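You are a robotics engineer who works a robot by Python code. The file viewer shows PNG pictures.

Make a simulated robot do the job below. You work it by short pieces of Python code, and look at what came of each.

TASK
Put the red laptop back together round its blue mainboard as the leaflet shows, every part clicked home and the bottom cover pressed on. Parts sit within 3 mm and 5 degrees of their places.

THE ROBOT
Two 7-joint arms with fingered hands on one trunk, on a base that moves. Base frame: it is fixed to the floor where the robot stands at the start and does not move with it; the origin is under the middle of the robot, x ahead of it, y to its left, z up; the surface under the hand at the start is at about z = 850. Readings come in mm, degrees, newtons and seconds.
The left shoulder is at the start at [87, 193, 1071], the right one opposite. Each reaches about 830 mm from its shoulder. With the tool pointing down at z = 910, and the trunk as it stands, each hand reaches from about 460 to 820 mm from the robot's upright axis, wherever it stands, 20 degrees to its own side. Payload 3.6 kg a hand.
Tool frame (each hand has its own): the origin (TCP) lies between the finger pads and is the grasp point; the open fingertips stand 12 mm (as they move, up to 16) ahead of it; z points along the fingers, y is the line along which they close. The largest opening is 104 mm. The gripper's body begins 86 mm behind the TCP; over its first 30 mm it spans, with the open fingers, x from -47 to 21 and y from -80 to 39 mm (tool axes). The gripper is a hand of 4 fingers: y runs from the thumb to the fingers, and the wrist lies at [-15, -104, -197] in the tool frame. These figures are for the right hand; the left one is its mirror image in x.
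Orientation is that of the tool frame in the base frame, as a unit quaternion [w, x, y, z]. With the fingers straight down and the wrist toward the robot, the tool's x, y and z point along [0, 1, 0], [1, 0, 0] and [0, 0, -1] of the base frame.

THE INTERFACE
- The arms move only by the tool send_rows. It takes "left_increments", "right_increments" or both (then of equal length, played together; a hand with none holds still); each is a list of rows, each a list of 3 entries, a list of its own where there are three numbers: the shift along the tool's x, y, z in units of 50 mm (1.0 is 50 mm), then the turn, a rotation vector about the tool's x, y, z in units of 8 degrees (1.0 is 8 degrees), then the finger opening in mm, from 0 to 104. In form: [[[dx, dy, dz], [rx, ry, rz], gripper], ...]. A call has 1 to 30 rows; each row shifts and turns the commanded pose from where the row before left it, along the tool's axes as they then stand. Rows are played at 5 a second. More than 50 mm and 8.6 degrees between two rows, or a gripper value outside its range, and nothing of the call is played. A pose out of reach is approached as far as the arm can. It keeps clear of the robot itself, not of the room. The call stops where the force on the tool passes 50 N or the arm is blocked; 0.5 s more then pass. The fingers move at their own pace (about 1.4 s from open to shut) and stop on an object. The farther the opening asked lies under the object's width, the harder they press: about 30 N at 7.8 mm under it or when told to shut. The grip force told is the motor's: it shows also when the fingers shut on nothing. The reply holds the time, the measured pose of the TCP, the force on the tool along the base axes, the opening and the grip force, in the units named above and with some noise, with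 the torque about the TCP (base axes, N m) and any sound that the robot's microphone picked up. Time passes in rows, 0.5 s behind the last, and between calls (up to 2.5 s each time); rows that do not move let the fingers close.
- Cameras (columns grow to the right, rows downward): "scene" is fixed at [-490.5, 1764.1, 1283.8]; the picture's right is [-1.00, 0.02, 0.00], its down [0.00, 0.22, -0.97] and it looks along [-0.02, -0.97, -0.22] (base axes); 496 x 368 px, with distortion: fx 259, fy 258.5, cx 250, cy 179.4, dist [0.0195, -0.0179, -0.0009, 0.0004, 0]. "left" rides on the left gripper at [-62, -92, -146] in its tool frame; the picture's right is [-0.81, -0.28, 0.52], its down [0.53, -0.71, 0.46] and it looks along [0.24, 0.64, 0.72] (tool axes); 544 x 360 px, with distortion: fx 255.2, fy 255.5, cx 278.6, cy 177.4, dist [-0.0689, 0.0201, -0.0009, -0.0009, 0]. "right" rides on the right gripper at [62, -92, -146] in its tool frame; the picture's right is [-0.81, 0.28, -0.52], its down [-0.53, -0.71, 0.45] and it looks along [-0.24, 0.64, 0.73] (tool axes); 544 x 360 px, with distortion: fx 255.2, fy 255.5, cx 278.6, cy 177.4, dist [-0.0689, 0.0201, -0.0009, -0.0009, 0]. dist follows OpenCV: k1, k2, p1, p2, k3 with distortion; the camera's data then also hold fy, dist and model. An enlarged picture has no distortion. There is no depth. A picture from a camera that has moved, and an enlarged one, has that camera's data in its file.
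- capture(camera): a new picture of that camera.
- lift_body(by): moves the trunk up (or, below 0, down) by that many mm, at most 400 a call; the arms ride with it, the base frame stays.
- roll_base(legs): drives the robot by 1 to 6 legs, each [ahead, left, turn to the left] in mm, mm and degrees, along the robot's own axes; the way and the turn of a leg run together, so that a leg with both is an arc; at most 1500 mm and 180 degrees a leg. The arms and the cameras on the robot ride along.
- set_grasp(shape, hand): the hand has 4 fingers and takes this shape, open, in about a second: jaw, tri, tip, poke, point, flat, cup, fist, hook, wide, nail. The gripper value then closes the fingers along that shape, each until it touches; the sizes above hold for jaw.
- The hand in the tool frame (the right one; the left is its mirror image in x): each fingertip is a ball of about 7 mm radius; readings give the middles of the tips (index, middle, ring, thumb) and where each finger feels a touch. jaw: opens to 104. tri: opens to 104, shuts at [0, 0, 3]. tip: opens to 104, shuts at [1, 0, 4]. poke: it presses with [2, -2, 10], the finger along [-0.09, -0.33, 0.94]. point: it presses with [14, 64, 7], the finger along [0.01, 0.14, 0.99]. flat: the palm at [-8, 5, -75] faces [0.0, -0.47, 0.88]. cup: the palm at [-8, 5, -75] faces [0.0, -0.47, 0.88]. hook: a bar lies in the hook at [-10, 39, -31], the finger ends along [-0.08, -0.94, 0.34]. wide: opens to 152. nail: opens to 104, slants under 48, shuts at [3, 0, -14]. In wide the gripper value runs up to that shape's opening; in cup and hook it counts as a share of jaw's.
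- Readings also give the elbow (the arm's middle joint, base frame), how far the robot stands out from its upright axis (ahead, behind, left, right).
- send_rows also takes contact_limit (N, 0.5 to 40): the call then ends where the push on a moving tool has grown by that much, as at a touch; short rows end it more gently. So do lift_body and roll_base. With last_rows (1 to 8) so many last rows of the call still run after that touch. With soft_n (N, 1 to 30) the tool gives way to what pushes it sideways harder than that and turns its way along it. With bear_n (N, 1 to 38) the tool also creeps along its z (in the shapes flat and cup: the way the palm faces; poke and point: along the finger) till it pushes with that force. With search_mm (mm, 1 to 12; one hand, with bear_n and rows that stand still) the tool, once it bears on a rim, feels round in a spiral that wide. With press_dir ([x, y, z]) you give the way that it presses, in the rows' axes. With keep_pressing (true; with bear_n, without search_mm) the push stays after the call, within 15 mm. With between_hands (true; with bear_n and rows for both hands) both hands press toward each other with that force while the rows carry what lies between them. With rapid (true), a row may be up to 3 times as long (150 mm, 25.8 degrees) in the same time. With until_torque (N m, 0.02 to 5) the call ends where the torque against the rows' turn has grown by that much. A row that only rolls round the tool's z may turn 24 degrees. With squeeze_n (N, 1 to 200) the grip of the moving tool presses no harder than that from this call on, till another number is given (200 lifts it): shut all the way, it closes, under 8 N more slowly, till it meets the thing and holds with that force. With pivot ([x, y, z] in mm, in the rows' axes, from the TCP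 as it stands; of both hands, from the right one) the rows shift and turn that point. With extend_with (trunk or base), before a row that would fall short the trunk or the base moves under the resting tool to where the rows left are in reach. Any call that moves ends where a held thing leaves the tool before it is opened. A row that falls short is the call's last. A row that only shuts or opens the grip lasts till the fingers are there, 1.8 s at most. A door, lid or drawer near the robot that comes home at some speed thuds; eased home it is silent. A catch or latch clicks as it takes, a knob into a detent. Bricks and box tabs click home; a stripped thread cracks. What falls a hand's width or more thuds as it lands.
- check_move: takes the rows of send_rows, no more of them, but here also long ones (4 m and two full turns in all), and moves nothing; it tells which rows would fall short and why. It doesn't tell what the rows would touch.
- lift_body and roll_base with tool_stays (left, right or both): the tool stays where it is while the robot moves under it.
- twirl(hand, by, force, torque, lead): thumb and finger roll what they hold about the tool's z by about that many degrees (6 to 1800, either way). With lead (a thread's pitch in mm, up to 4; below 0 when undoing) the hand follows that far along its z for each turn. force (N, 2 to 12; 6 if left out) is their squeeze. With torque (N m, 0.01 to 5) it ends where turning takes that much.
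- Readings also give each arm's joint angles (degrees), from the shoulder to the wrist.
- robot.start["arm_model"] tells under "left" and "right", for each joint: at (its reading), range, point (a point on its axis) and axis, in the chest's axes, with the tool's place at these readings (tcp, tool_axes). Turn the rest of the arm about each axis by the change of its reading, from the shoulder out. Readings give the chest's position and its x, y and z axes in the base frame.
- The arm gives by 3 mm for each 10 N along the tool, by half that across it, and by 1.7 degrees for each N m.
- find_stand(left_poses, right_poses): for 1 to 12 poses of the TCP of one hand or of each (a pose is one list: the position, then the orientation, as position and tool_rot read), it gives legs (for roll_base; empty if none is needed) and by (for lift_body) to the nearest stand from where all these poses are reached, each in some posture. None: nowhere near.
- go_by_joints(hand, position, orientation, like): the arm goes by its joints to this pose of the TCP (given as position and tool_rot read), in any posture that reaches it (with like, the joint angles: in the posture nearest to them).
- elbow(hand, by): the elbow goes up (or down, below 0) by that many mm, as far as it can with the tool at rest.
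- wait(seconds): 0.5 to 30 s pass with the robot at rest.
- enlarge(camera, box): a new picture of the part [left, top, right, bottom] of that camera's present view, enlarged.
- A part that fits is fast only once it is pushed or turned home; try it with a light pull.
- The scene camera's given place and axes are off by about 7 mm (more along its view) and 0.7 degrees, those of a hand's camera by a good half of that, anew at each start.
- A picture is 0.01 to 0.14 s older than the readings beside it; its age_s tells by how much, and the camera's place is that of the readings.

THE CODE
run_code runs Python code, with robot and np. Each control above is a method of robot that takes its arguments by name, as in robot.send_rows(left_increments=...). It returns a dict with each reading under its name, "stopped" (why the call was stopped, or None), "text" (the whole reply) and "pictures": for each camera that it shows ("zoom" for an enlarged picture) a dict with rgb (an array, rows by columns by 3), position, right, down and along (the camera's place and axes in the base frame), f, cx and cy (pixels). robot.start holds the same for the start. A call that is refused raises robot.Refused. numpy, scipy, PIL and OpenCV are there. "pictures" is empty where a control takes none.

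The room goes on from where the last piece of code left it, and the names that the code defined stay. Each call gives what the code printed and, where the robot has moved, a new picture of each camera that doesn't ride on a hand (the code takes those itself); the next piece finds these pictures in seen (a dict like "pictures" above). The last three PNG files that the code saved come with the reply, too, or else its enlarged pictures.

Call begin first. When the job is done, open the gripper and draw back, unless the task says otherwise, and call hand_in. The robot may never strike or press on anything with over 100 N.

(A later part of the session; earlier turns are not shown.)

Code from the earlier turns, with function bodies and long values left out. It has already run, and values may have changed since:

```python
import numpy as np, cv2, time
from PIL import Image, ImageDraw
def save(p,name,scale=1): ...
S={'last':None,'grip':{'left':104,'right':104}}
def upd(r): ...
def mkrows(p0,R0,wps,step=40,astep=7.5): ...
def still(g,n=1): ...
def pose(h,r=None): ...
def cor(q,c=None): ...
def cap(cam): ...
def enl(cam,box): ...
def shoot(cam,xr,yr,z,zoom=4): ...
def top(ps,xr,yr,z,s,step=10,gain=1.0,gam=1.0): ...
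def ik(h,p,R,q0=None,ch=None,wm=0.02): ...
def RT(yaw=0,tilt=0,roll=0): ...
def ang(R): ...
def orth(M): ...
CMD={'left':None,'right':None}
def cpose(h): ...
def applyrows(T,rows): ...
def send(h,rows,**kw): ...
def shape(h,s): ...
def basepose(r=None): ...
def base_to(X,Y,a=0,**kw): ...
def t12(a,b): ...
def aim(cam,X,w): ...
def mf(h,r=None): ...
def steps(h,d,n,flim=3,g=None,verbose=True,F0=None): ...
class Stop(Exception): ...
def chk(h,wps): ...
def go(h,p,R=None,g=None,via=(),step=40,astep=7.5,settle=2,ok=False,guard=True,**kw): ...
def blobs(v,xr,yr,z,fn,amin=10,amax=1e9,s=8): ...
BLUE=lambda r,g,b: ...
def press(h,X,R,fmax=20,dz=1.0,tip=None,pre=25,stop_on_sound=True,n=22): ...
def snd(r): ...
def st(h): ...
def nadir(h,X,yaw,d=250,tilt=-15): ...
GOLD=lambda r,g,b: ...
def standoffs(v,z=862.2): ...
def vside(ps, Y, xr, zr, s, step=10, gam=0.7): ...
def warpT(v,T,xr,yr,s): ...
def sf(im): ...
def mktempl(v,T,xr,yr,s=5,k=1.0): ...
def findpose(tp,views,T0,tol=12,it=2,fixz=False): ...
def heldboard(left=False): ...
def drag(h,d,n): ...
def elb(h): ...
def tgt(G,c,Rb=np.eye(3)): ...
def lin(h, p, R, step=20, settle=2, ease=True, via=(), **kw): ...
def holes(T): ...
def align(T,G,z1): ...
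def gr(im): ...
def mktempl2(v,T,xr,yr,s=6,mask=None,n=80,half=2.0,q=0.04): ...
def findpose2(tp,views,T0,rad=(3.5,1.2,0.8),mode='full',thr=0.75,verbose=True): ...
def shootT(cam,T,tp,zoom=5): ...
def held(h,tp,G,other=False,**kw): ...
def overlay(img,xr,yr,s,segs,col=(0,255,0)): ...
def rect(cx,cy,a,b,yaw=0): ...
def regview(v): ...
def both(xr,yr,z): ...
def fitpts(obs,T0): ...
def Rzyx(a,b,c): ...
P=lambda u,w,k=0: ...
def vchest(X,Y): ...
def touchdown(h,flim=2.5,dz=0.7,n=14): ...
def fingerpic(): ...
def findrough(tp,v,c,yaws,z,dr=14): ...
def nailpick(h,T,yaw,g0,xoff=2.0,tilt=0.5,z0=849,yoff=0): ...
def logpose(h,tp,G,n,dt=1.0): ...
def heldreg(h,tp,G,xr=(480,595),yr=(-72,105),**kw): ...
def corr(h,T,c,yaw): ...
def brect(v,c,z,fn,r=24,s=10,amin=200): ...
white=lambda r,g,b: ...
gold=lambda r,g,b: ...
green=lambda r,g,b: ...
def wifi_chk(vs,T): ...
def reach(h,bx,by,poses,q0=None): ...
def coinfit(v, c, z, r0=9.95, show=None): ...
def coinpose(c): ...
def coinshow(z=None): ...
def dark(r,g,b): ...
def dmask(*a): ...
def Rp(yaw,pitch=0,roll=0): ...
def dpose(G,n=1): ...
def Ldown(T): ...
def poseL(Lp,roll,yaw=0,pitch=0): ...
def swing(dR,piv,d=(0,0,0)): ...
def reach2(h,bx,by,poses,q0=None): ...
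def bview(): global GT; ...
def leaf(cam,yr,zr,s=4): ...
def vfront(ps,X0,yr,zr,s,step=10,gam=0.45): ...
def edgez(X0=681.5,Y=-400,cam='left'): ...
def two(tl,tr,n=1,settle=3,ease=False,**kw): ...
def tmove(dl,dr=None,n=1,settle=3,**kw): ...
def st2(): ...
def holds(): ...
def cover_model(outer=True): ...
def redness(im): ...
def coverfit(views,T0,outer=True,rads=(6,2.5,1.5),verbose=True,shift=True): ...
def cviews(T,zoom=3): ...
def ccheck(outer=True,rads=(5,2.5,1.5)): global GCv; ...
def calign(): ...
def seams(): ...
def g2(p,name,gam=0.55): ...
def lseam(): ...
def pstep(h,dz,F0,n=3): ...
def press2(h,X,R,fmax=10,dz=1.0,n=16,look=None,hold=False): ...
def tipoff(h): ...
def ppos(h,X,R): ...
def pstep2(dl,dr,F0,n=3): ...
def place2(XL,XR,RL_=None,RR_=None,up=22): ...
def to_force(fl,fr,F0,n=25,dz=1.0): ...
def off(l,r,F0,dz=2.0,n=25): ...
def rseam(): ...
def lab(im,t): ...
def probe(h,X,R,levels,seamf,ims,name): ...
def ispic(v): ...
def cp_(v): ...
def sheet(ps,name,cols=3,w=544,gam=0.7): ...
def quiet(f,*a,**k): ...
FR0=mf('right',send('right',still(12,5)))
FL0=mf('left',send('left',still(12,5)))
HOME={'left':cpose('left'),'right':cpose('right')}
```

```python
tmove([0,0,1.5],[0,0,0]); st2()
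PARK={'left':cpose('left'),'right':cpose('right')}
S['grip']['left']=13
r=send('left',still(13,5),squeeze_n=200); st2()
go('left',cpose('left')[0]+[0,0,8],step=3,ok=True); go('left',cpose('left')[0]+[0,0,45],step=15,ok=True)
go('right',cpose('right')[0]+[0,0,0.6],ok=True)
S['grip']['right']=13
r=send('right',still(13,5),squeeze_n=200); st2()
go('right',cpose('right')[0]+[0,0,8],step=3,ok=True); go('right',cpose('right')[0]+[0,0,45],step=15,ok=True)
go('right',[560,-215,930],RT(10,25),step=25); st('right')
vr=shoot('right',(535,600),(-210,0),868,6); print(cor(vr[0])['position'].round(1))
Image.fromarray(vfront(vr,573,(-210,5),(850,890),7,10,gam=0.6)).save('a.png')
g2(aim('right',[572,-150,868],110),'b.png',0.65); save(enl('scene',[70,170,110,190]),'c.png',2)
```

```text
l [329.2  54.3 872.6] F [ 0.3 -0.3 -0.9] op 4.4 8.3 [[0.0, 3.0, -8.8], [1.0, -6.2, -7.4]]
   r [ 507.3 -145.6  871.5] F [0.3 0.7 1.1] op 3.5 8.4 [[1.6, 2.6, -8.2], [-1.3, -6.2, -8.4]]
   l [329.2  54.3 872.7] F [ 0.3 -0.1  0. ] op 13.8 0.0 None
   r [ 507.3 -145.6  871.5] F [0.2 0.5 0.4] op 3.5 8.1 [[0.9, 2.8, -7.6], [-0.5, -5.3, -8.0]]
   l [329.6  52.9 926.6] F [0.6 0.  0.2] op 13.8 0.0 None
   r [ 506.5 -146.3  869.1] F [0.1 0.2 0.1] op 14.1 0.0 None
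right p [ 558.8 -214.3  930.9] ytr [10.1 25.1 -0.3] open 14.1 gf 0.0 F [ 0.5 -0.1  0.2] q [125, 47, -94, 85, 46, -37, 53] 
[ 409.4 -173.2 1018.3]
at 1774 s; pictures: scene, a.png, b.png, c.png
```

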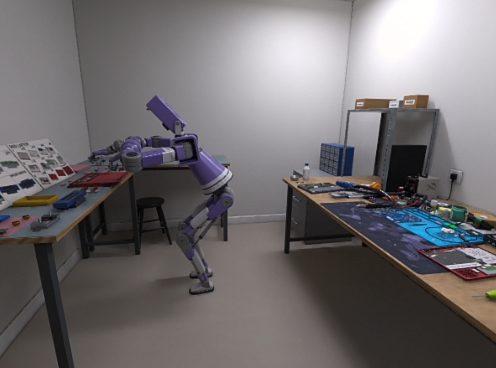

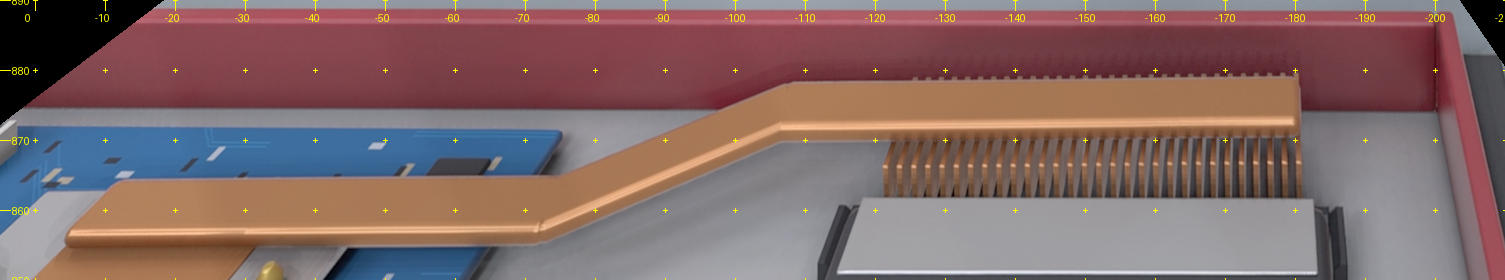

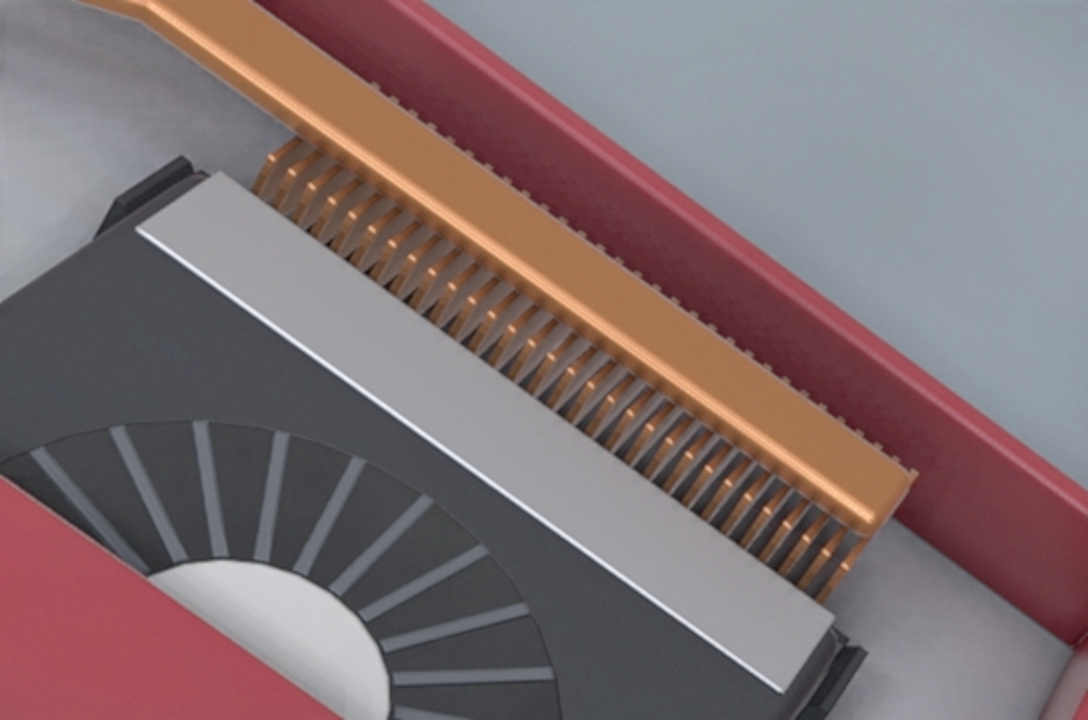

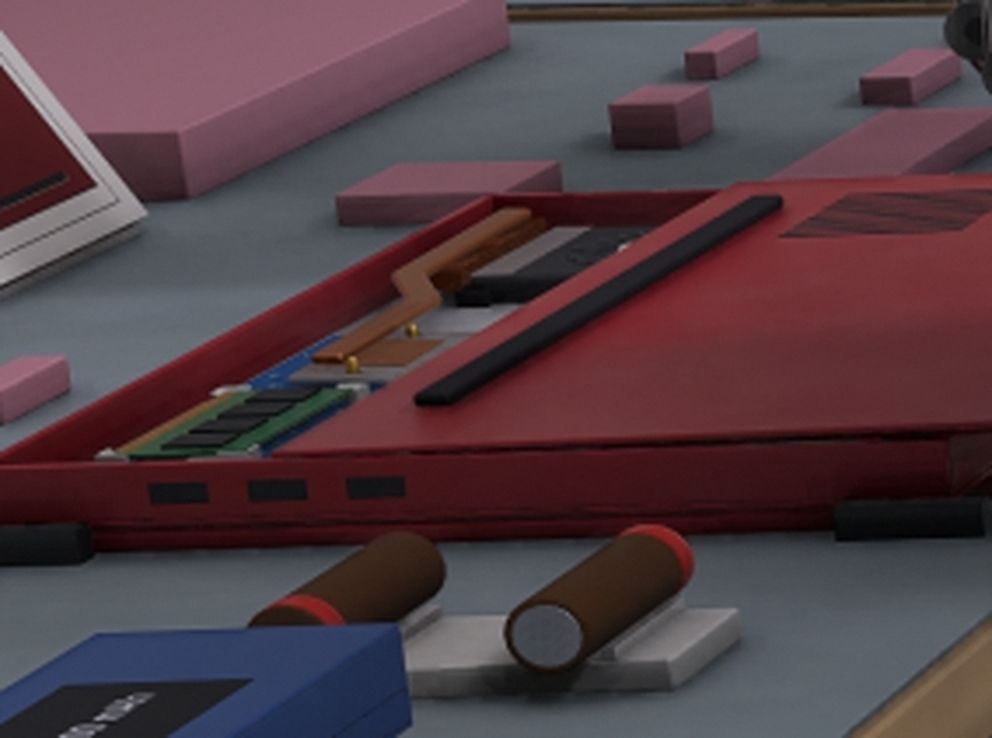

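```python
VP1=vr
go('left',[430,150,980],RT(-20,10),step=30); go('right',[500,-215,970],RT(10,15),step=30)
r=base_to(-70,-60); print(basepose(),r['stopped'])
for yw in (0,20,40,60):
    for d in (230,260):
        p,R=nadir('right',[569,-165,863],yw,d); q,e,m=ik('right',p,R); print(yw,d,p.round(),ang(R).round(),round(e,1),round(m),q.round())
```

```text
[] (array([-72.4841124 , -61.25637477]), 0.5)
(array([-72.4841124 , -61.25637477]), 0.5) None
0 230 [ 620. -227.  928.] [  0. -15.   0.] 0.0 38 [132.  26. -91.  56.  83. -77.  31.]
0 260 [ 620. -227.  958.] [  0. -15.   0.] 0.0 35 [135.  25. -90.  53.  85. -80.  29.]
20 230 [ 638. -206.  928.] [ 20. -15.   0.] 0.0 38 [130.  18. -85.  40.  88. -76.   2.]
20 260 [ 638. -206.  958.] [ 20. -15.   0.] 0.0 34 [132.  16. -83.  36.  87. -80.   1.]
40 230 [ 648. -180.  928.] [ 40. -15.   0.] 2.8 9 [132.   3. -95.  11. 107. -77. -32.]
40 260 [ 648. -180.  958.] [ 40. -15.   0.] 5.5 9 [135.   3. -95.  11. 107. -79. -31.]
60 230 [ 648. -152.  928.] [ 60. -15.  -0.] 13.8 9 [132.   1. -96.  11. 114. -78. -50.]
60 260 [ 648. -152.  958.] [ 60. -15.  -0.] 16.5 9 [134.   1. -94.  11. 112. -80. -49.]
at 1779 s; pictures: scene
```

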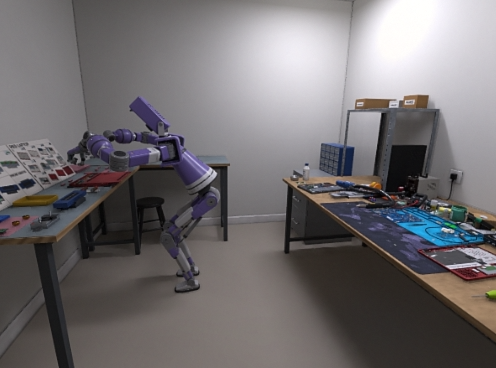

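```python
p,R=nadir('right',[569,-165,863],0,255)
go('right',[570,-227,970],RT(0,0),step=30); go('right',p,R,step=15,settle=4); st('right')
VP2=shoot('right',(530,600),(-210,0),866,6); print(cor(VP2[0])['position'].round(1))
Image.fromarray(top(VP2,(525,600),(-212,2),866,7,10,gam=0.6)).save('a.png')
Image.fromarray(top(VP2,(550,598),(-208,-108),864,15,5,gam=0.55)).save('b.png')
```

```text
right p [ 619.5 -226.5  952.7] ytr [ -0.2 -15.    0.1] open 14.1 gf 0.0 F [0.2 0.2 0. ] q [135, 25, -90, 54, 85, -80, 30] 
[ 568.6 -160.1 1110.8]
at 1782 s; pictures: scene, a.png, b.png
```

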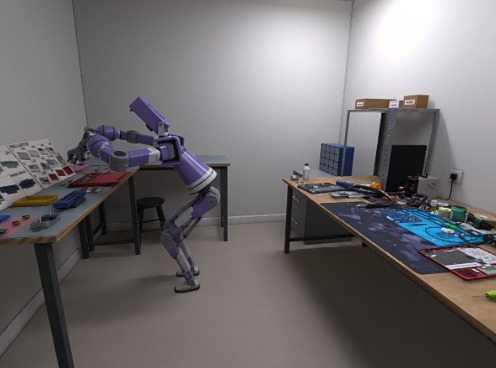

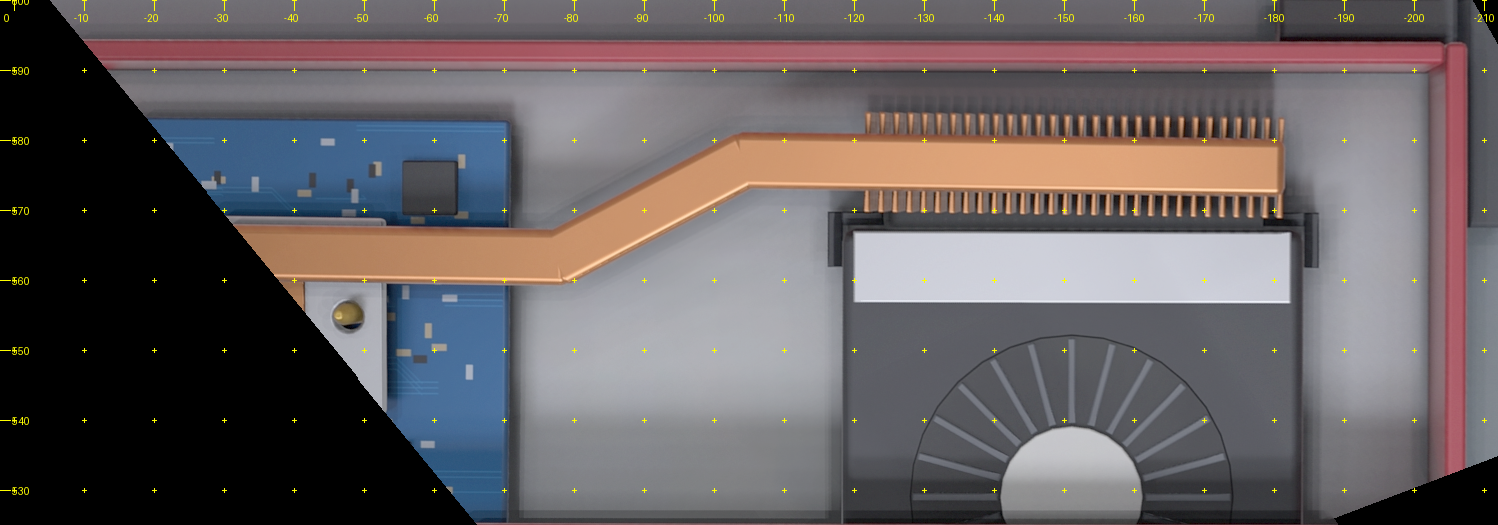

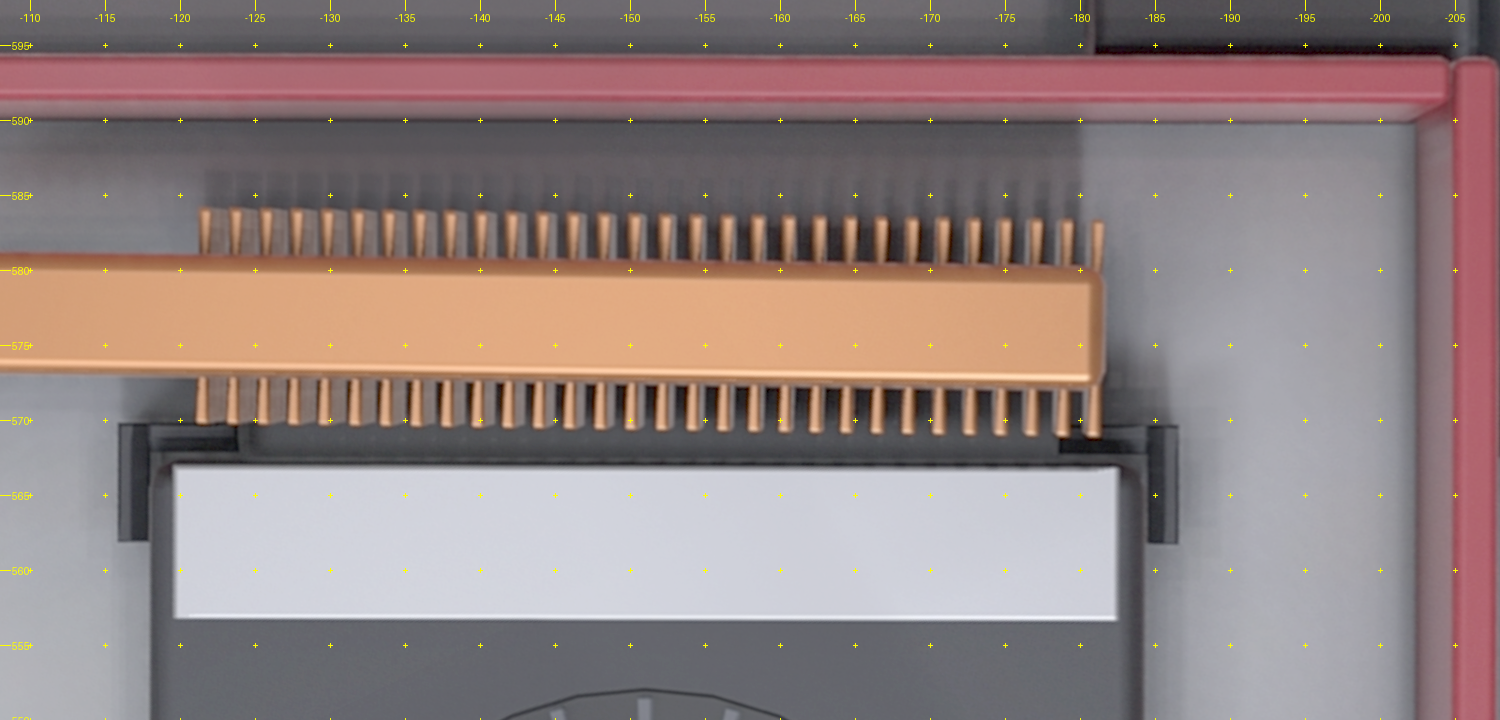

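```python
go('right',[560,-200,960],RT(0,15),step=30)
shape('right','poke'); cR=tipoff('right'); print(cR)
go('left',[590,20,960],RT(-65,25),step=30); st('left')
Rp=RT(5,20)
def ballp(c,R=None): return np.array(c,float)-(Rp if R is None else R)@cR
go('right',ballp([559,-170,900]),Rp,step=20)
go('right',ballp([559,-170,877.0]),Rp,step=8,settle=4); st('right')
g2(aim('left',[572,-170,870],60),'b.png',0.65); g2(aim('right',[572,-160,870],120),'c.png',0.65); save(enl('scene',[80,172,100,184]),'a.png',2)
```

```text
[] 0.2 [[0.8, 3.7, 4.4], [-8.9, -4.5, -41.6], [-24.9, -7.2, -52.9], [10.1, 0.2, -37.8]]
[1.7 0.  3.1]
left p [591.7  19.3 960.2] ytr [-65.  25.   0.] open 13.8 gf 0.1 F [ 0.1  0.  -0. ] q [106, 35, -52, 72, 104, -60, -40] 
right p [ 558.7 -171.9  880.5] ytr [ 4.8 20.   0.2] open 0.2 gf 0.1 F [ 0.  -0.  -0.1] q [126, 45, -101, 112, 30, -62, 83]
at 1791 s; pictures: scene, b.png, c.png, a.png
```

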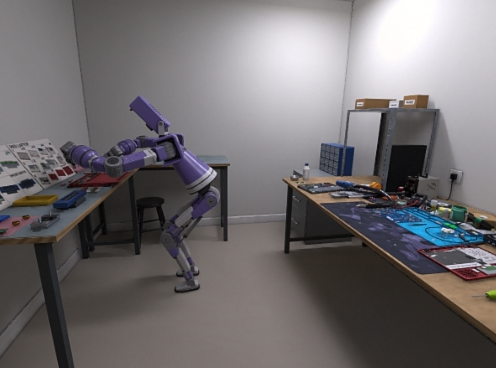

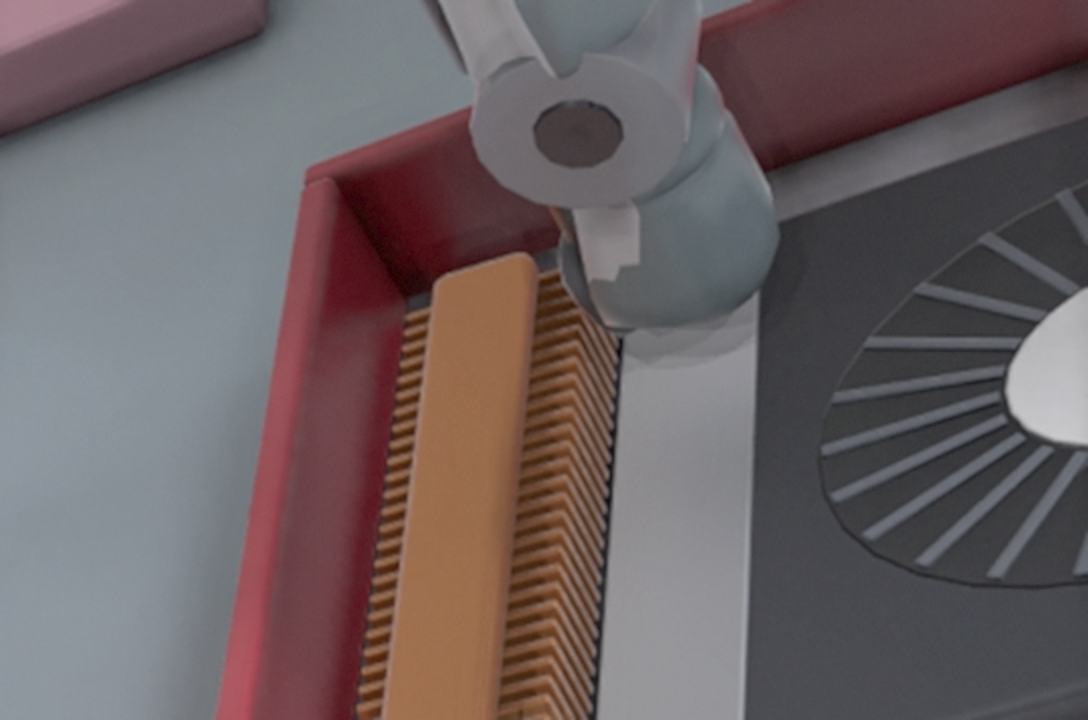

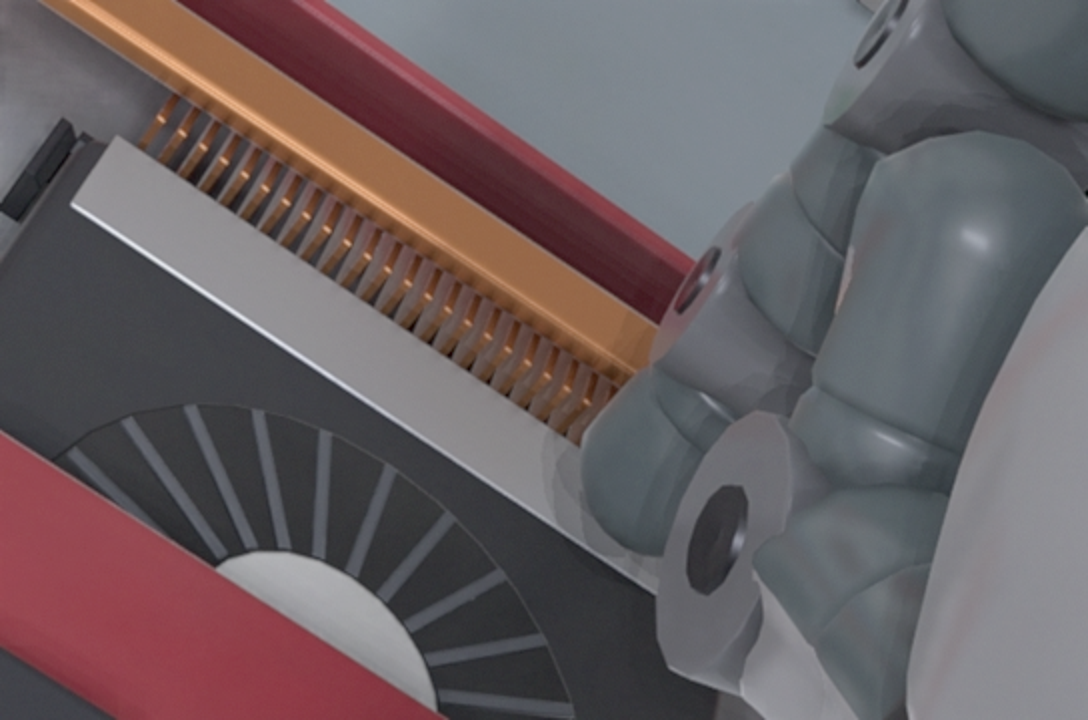

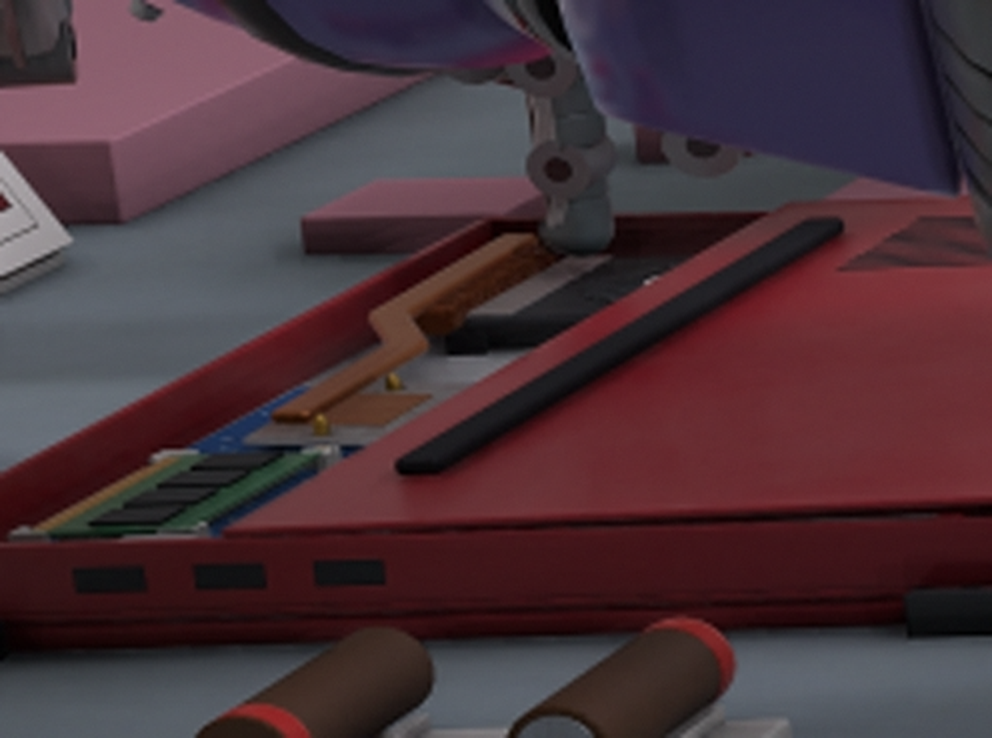

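```python
def xstep(h,d,F0,n=3):
    g=S['grip'][h]
    pc,Rc=cpose(h); rows=mkrows(pc,Rc,[(pc+np.array(d,float),Rc,g)])+still(g,n)
    r=upd(robot.send_rows(**{h+'_increments':rows})); CMD[h]=applyrows(CMD[h],rows)
    F=mf(h)-F0; ex=snd(r)
    print('  ',cpose(h)[0].round(1),pose(h)[0].round(1),F.round(1),ex or '',(r.get(h+'_touch') or [''])[0])
    return F,ex
def tile(ims,name,cols=3,gam=0.65):
    ims=[np.array(Image.fromarray((255*(a/255.)**gam).astype(np.uint8)).resize((544,360))) for a in ims]
    while len(ims)%cols: ims.append(np.zeros_like(ims[0]))
    Image.fromarray(np.vstack([np.hstack(ims[i:i+cols]) for i in range(0,len(ims),cols)])).save(name)
upd(robot.wait(seconds=0.6)); F1=mf('right'); ims=[]
for i in range(9):
    F,ex=xstep('right',[0.7,0,0],F1)
    ims.append(aim('left',[572,-170,870],50)['rgb'])
    if np.linalg.norm(F)>3 or ex: break
tile(ims,'a.png')
```

```text
[ 559.  -171.8  880. ] [ 558.8 -172.   880.5] [-0.5 -0.2  0.3]  
   [ 559.7 -171.8  880. ] [ 559.4 -171.4  880.2] [-0.  -0.1  0.5]  
   [ 560.4 -171.8  880. ] [ 559.1 -172.3  881.2] [ 0.3  0.1 -0.3]  
   [ 561.1 -171.8  880. ] [ 561.1 -172.8  880.2] [-0.1 -0.1  0.5]  
   [ 561.8 -171.8  880. ] [ 562.8 -172.3  879. ] [-0.2 -0.2  0.2]  
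   [ 562.5 -171.8  880. ] [ 562.8 -172.3  879. ] [0.1 0.2 0.2]  
   [ 563.2 -171.8  880. ] [ 563.7 -171.2  879.6] [ 0.  -0.2  0.2]  
   [ 563.9 -171.8  880. ] [ 565.3 -171.8  880.2] [-0.3 -0.  -0.1]  
   [ 564.6 -171.8  880. ] [ 565.3 -171.8  880.2] [0.3 0.  0.5]
at 1800 s; pictures: scene, a.png
```

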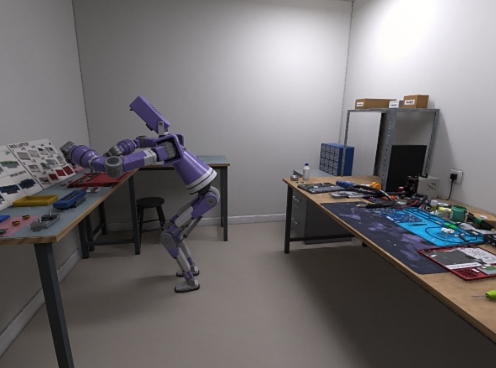

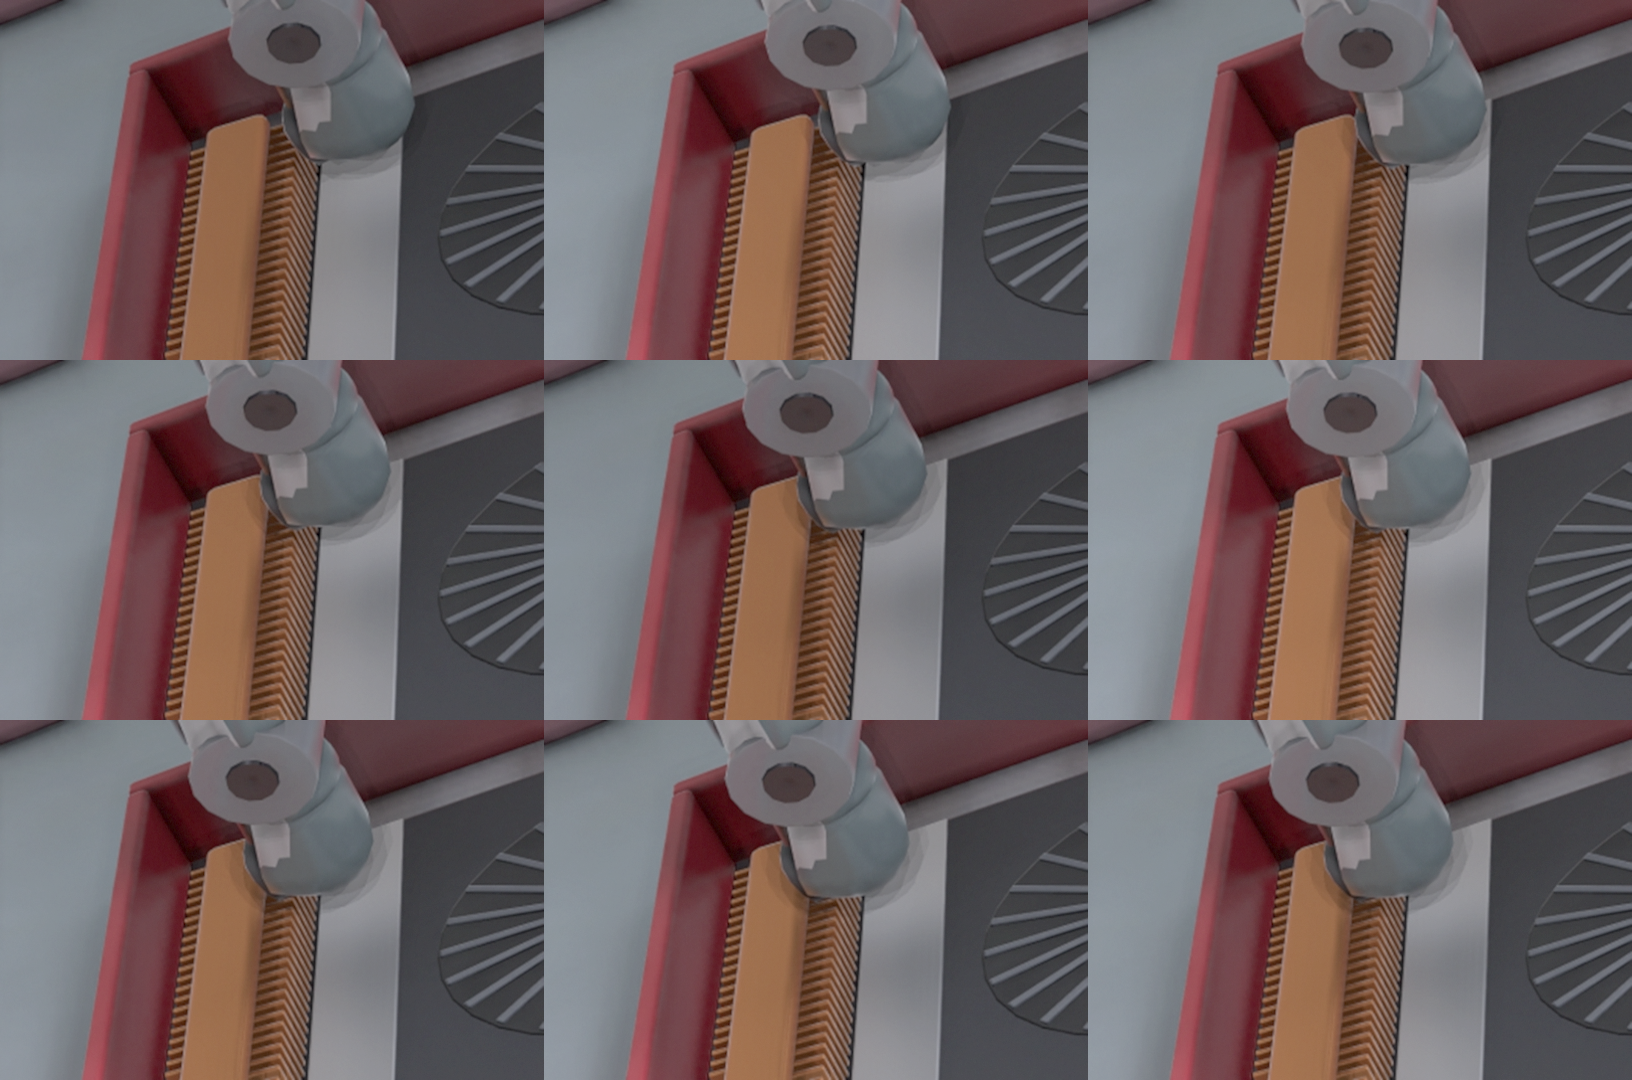

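```python
ims=[]
for i in range(6):
    F,ex=xstep('right',[0.7,0,-0.1],F1)
    ims.append(aim('left',[572,-170,870],50)['rgb'])
    if np.linalg.norm(F)>2.5 or ex: break
tile(ims,'a.png')
```

```text
[ 565.3 -171.8  879.9] [ 564.8 -171.9  879.6] [ 0.1 -0.   0.1]  
   [ 566.  -171.8  879.8] [ 565.1 -171.9  879.7] [-0.9 -0.2  0.7]  [5.6, 3.7, 7.6]
   [ 566.7 -171.8  879.7] [ 564.2 -172.1  879.7] [-2.6 -0.1  1. ]  [5.9, 4.5, 8.7]
at 1803 s; pictures: scene, a.png
```

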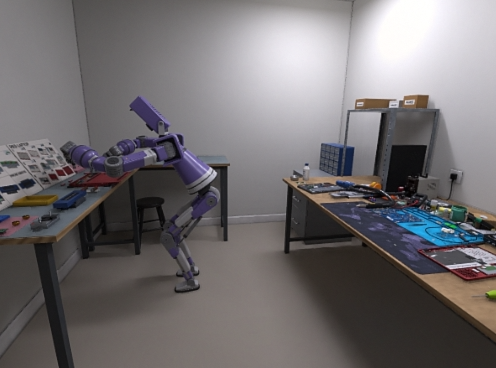

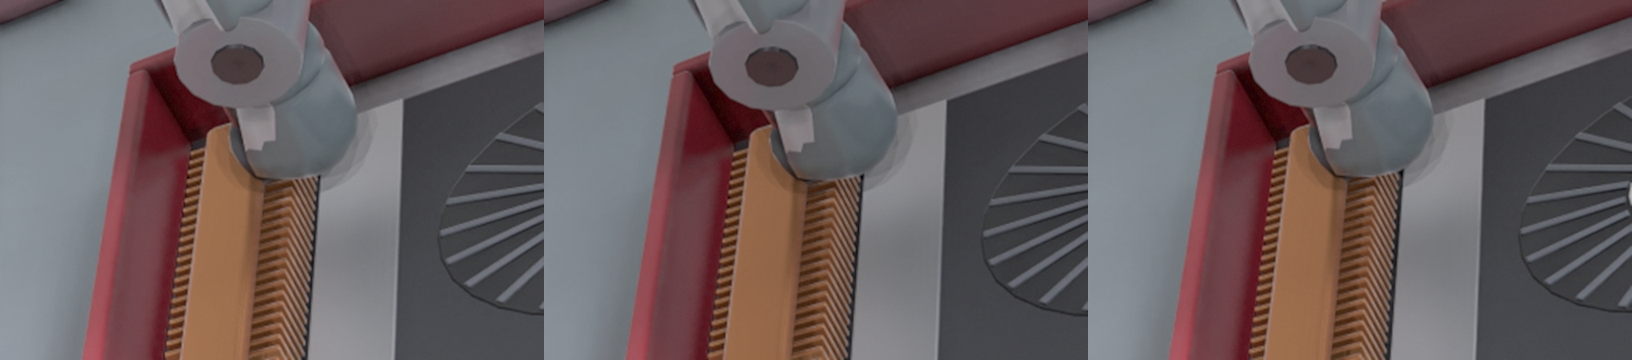

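```python
ims=[]
for i in range(6):
    F,ex=xstep('right',[0.7,0,-0.15],F1)
    ims.append(aim('left',[572,-170,870],50)['rgb'])
    if np.linalg.norm(F)>6.5 or ex: break
tile(ims,'a.png')
```

```text
[ 567.4 -171.8  879.5] [ 567.7 -171.5  879.8] [-3.1  0.5  1.5]  [5.6, 3.3, 8.0]
   [ 568.1 -171.8  879.4] [ 567.8 -171.4  880.2] [-4.3 -0.   2.3]  [5.4, 3.0, 9.3]
   [ 568.8 -171.8  879.2] [ 567.9 -171.5  880.1] [-6.  -0.2  1.4]  [5.4, 3.9, 9.2]
   [ 569.5 -171.8  879.1] [ 568.2 -171.6  879.7] [-7.4 -0.2  2. ]  [6.1, 2.5, 7.8]
at 1807 s; pictures: scene, a.png
```

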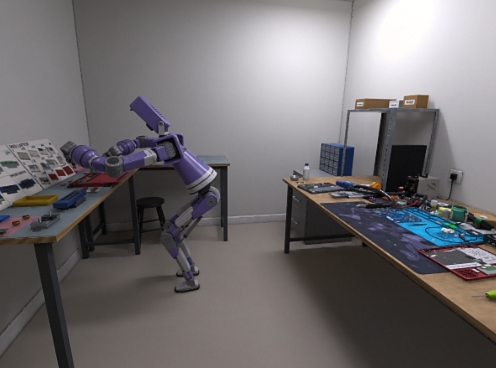

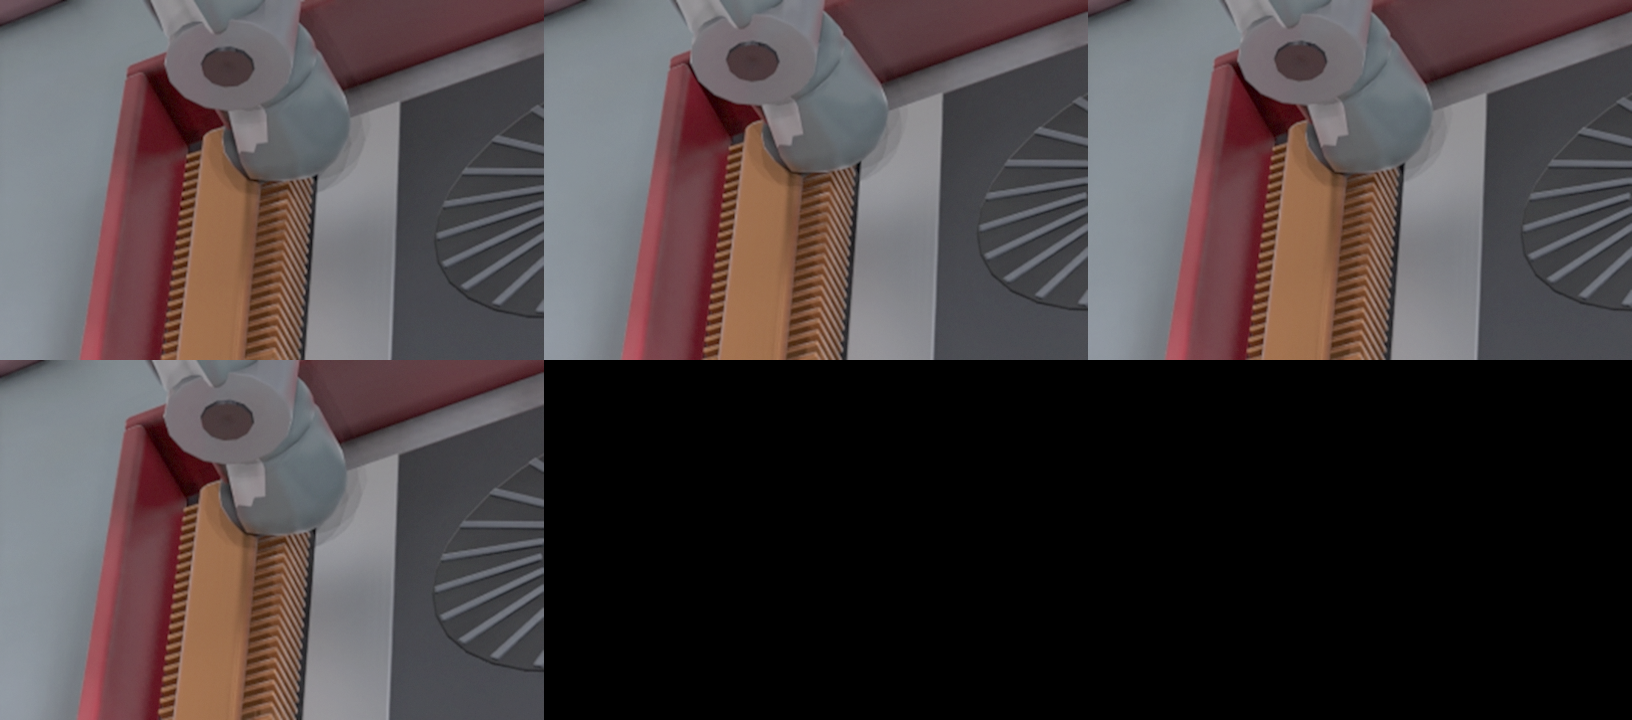

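```python
ims=[]
for i in range(6):
    F,ex=xstep('right',[0.8,0,-0.15],F1)
    ims.append(aim('left',[572,-170,870],50)['rgb'])
    if np.linalg.norm(F)>12.5 or ex or F[0]>-3: break
tile(ims,'a.png')
```

```text
[ 570.3 -171.8  878.9] [ 567.8 -171.3  880.1] [-9.5 -0.6  2.8]  [5.3, 3.5, 9.0]
   [ 571.1 -171.8  878.8] [ 567.  -171.7  878. ] [-9.8 -0.4 -0.5]  [5.2, 4.0, 9.5]
   [ 571.9 -171.8  878.6] [ 567.3 -171.8  877.8] [-11.4  -0.2  -0.9]  [5.4, 2.7, 9.0]
   [ 572.7 -171.8  878.5] [ 567.3 -171.8  877.5] [-13.1  -0.4  -0.4]  [5.1, 3.0, 8.4]
at 1812 s; pictures: scene, a.png
```

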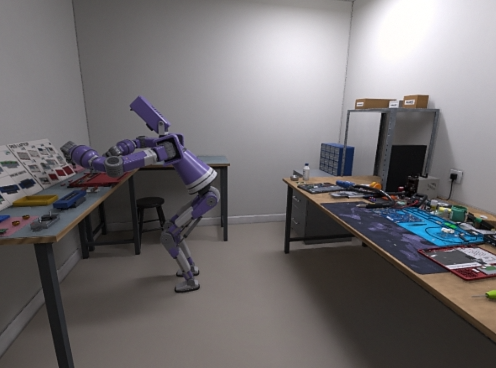

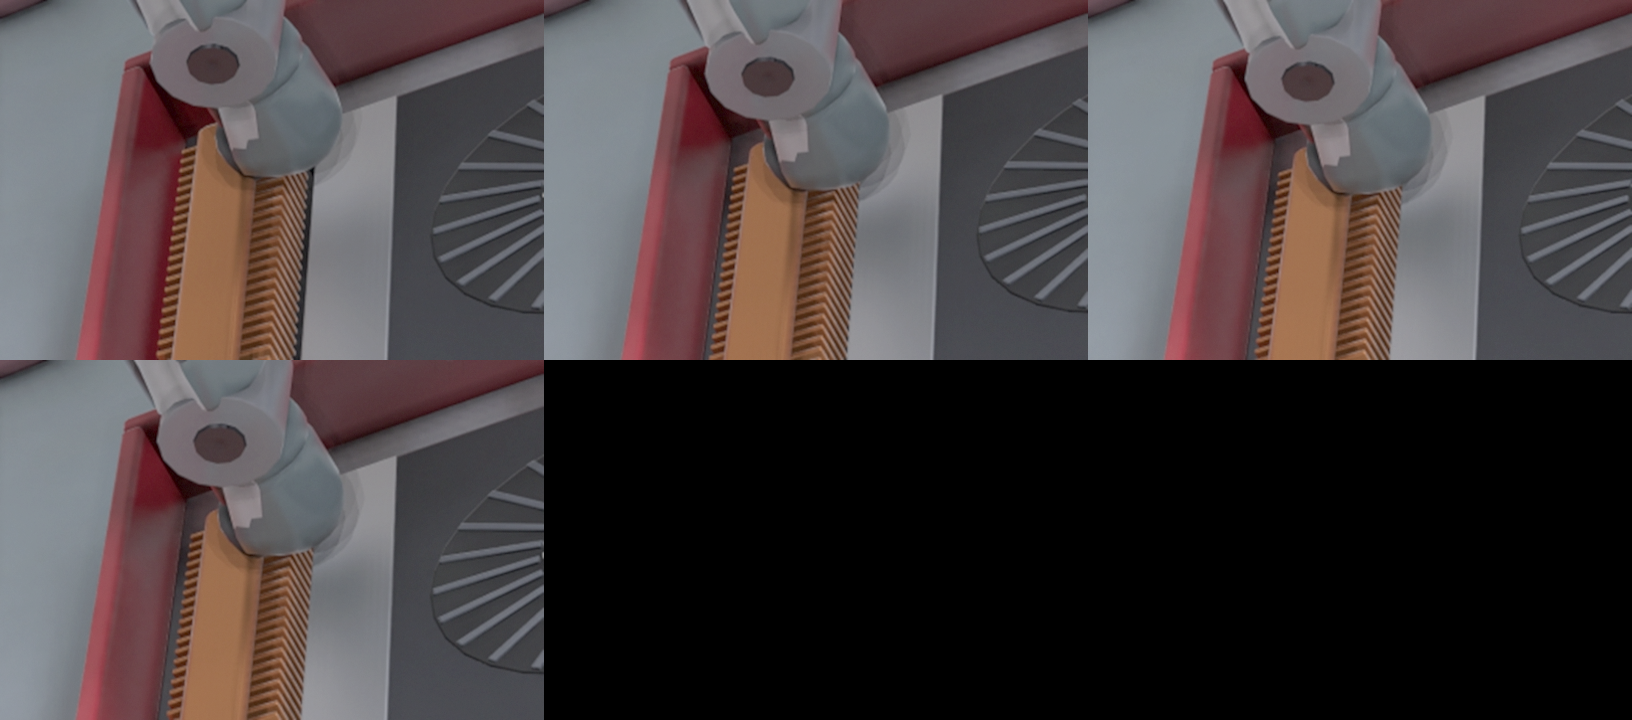

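```python
ims=[]
for i in range(6):
    F,ex=xstep('right',[-1.6,0,0],F1)
    ims.append(aim('left',[572,-170,870],50)['rgb'])
tile(ims,'c.png')
go('right',cpose('right')[0]+[-2,0,30],step=10)
go('left',[500,130,975],RT(-40,15),step=30)
p,R=nadir('right',[569,-165,863],0,255)
go('right',[570,-227,970],RT(0,0),step=30); go('right',p,R,step=15,settle=4)
VP3=shoot('right',(530,600),(-210,0),866,6)
Image.fromarray(top(VP3,(525,600),(-212,2),866,7,10,gam=0.6)).save('b.png')
go('right',[570,-227,970],RT(0,0),step=30)
go('right',[560,-215,930],RT(10,25),step=25,settle=4)
VP4=shoot('right',(535,600),(-210,0),868,6); print(cor(VP4[0])['position'].round(1))
Image.fromarray(np.vstack([vfront(v_,573,(-210,5),(850,890),7,10,gam=0.6) for v_ in (VP1,VP4)])).save('a.png')
```

```text
[ 571.1 -171.8  878.5] [ 566.5 -172.2  877.4] [-13.1  -1.   -0.7]  [5.4, 2.8, 8.5]
   [ 569.5 -171.8  878.5] [ 564.8 -172.3  875.2] [-12.9  -0.6  -0.6]  [5.2, 5.3, 10.7]
   [ 567.9 -171.8  878.5] [ 563.7 -171.6  876.4] [-11.6  -0.7  -1.2]  [5.0, 7.0, 10.5]
   [ 566.3 -171.8  878.5] [ 563.9 -171.5  876.7] [-8.5  0.4 -1.7]  [5.0, 6.2, 9.6]
   [ 564.7 -171.8  878.5] [ 564.1 -172.7  877. ] [-4.6  0.8 -0.2]  [5.2, 6.1, 11.0]
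   [ 563.1 -171.8  878.5] [ 563.8 -173.1  877.2] [0.2 0.1 0.2]  
[ 409.8 -174.3 1018.1]
at 1827 s; pictures: scene, c.png, b.png, a.png
```

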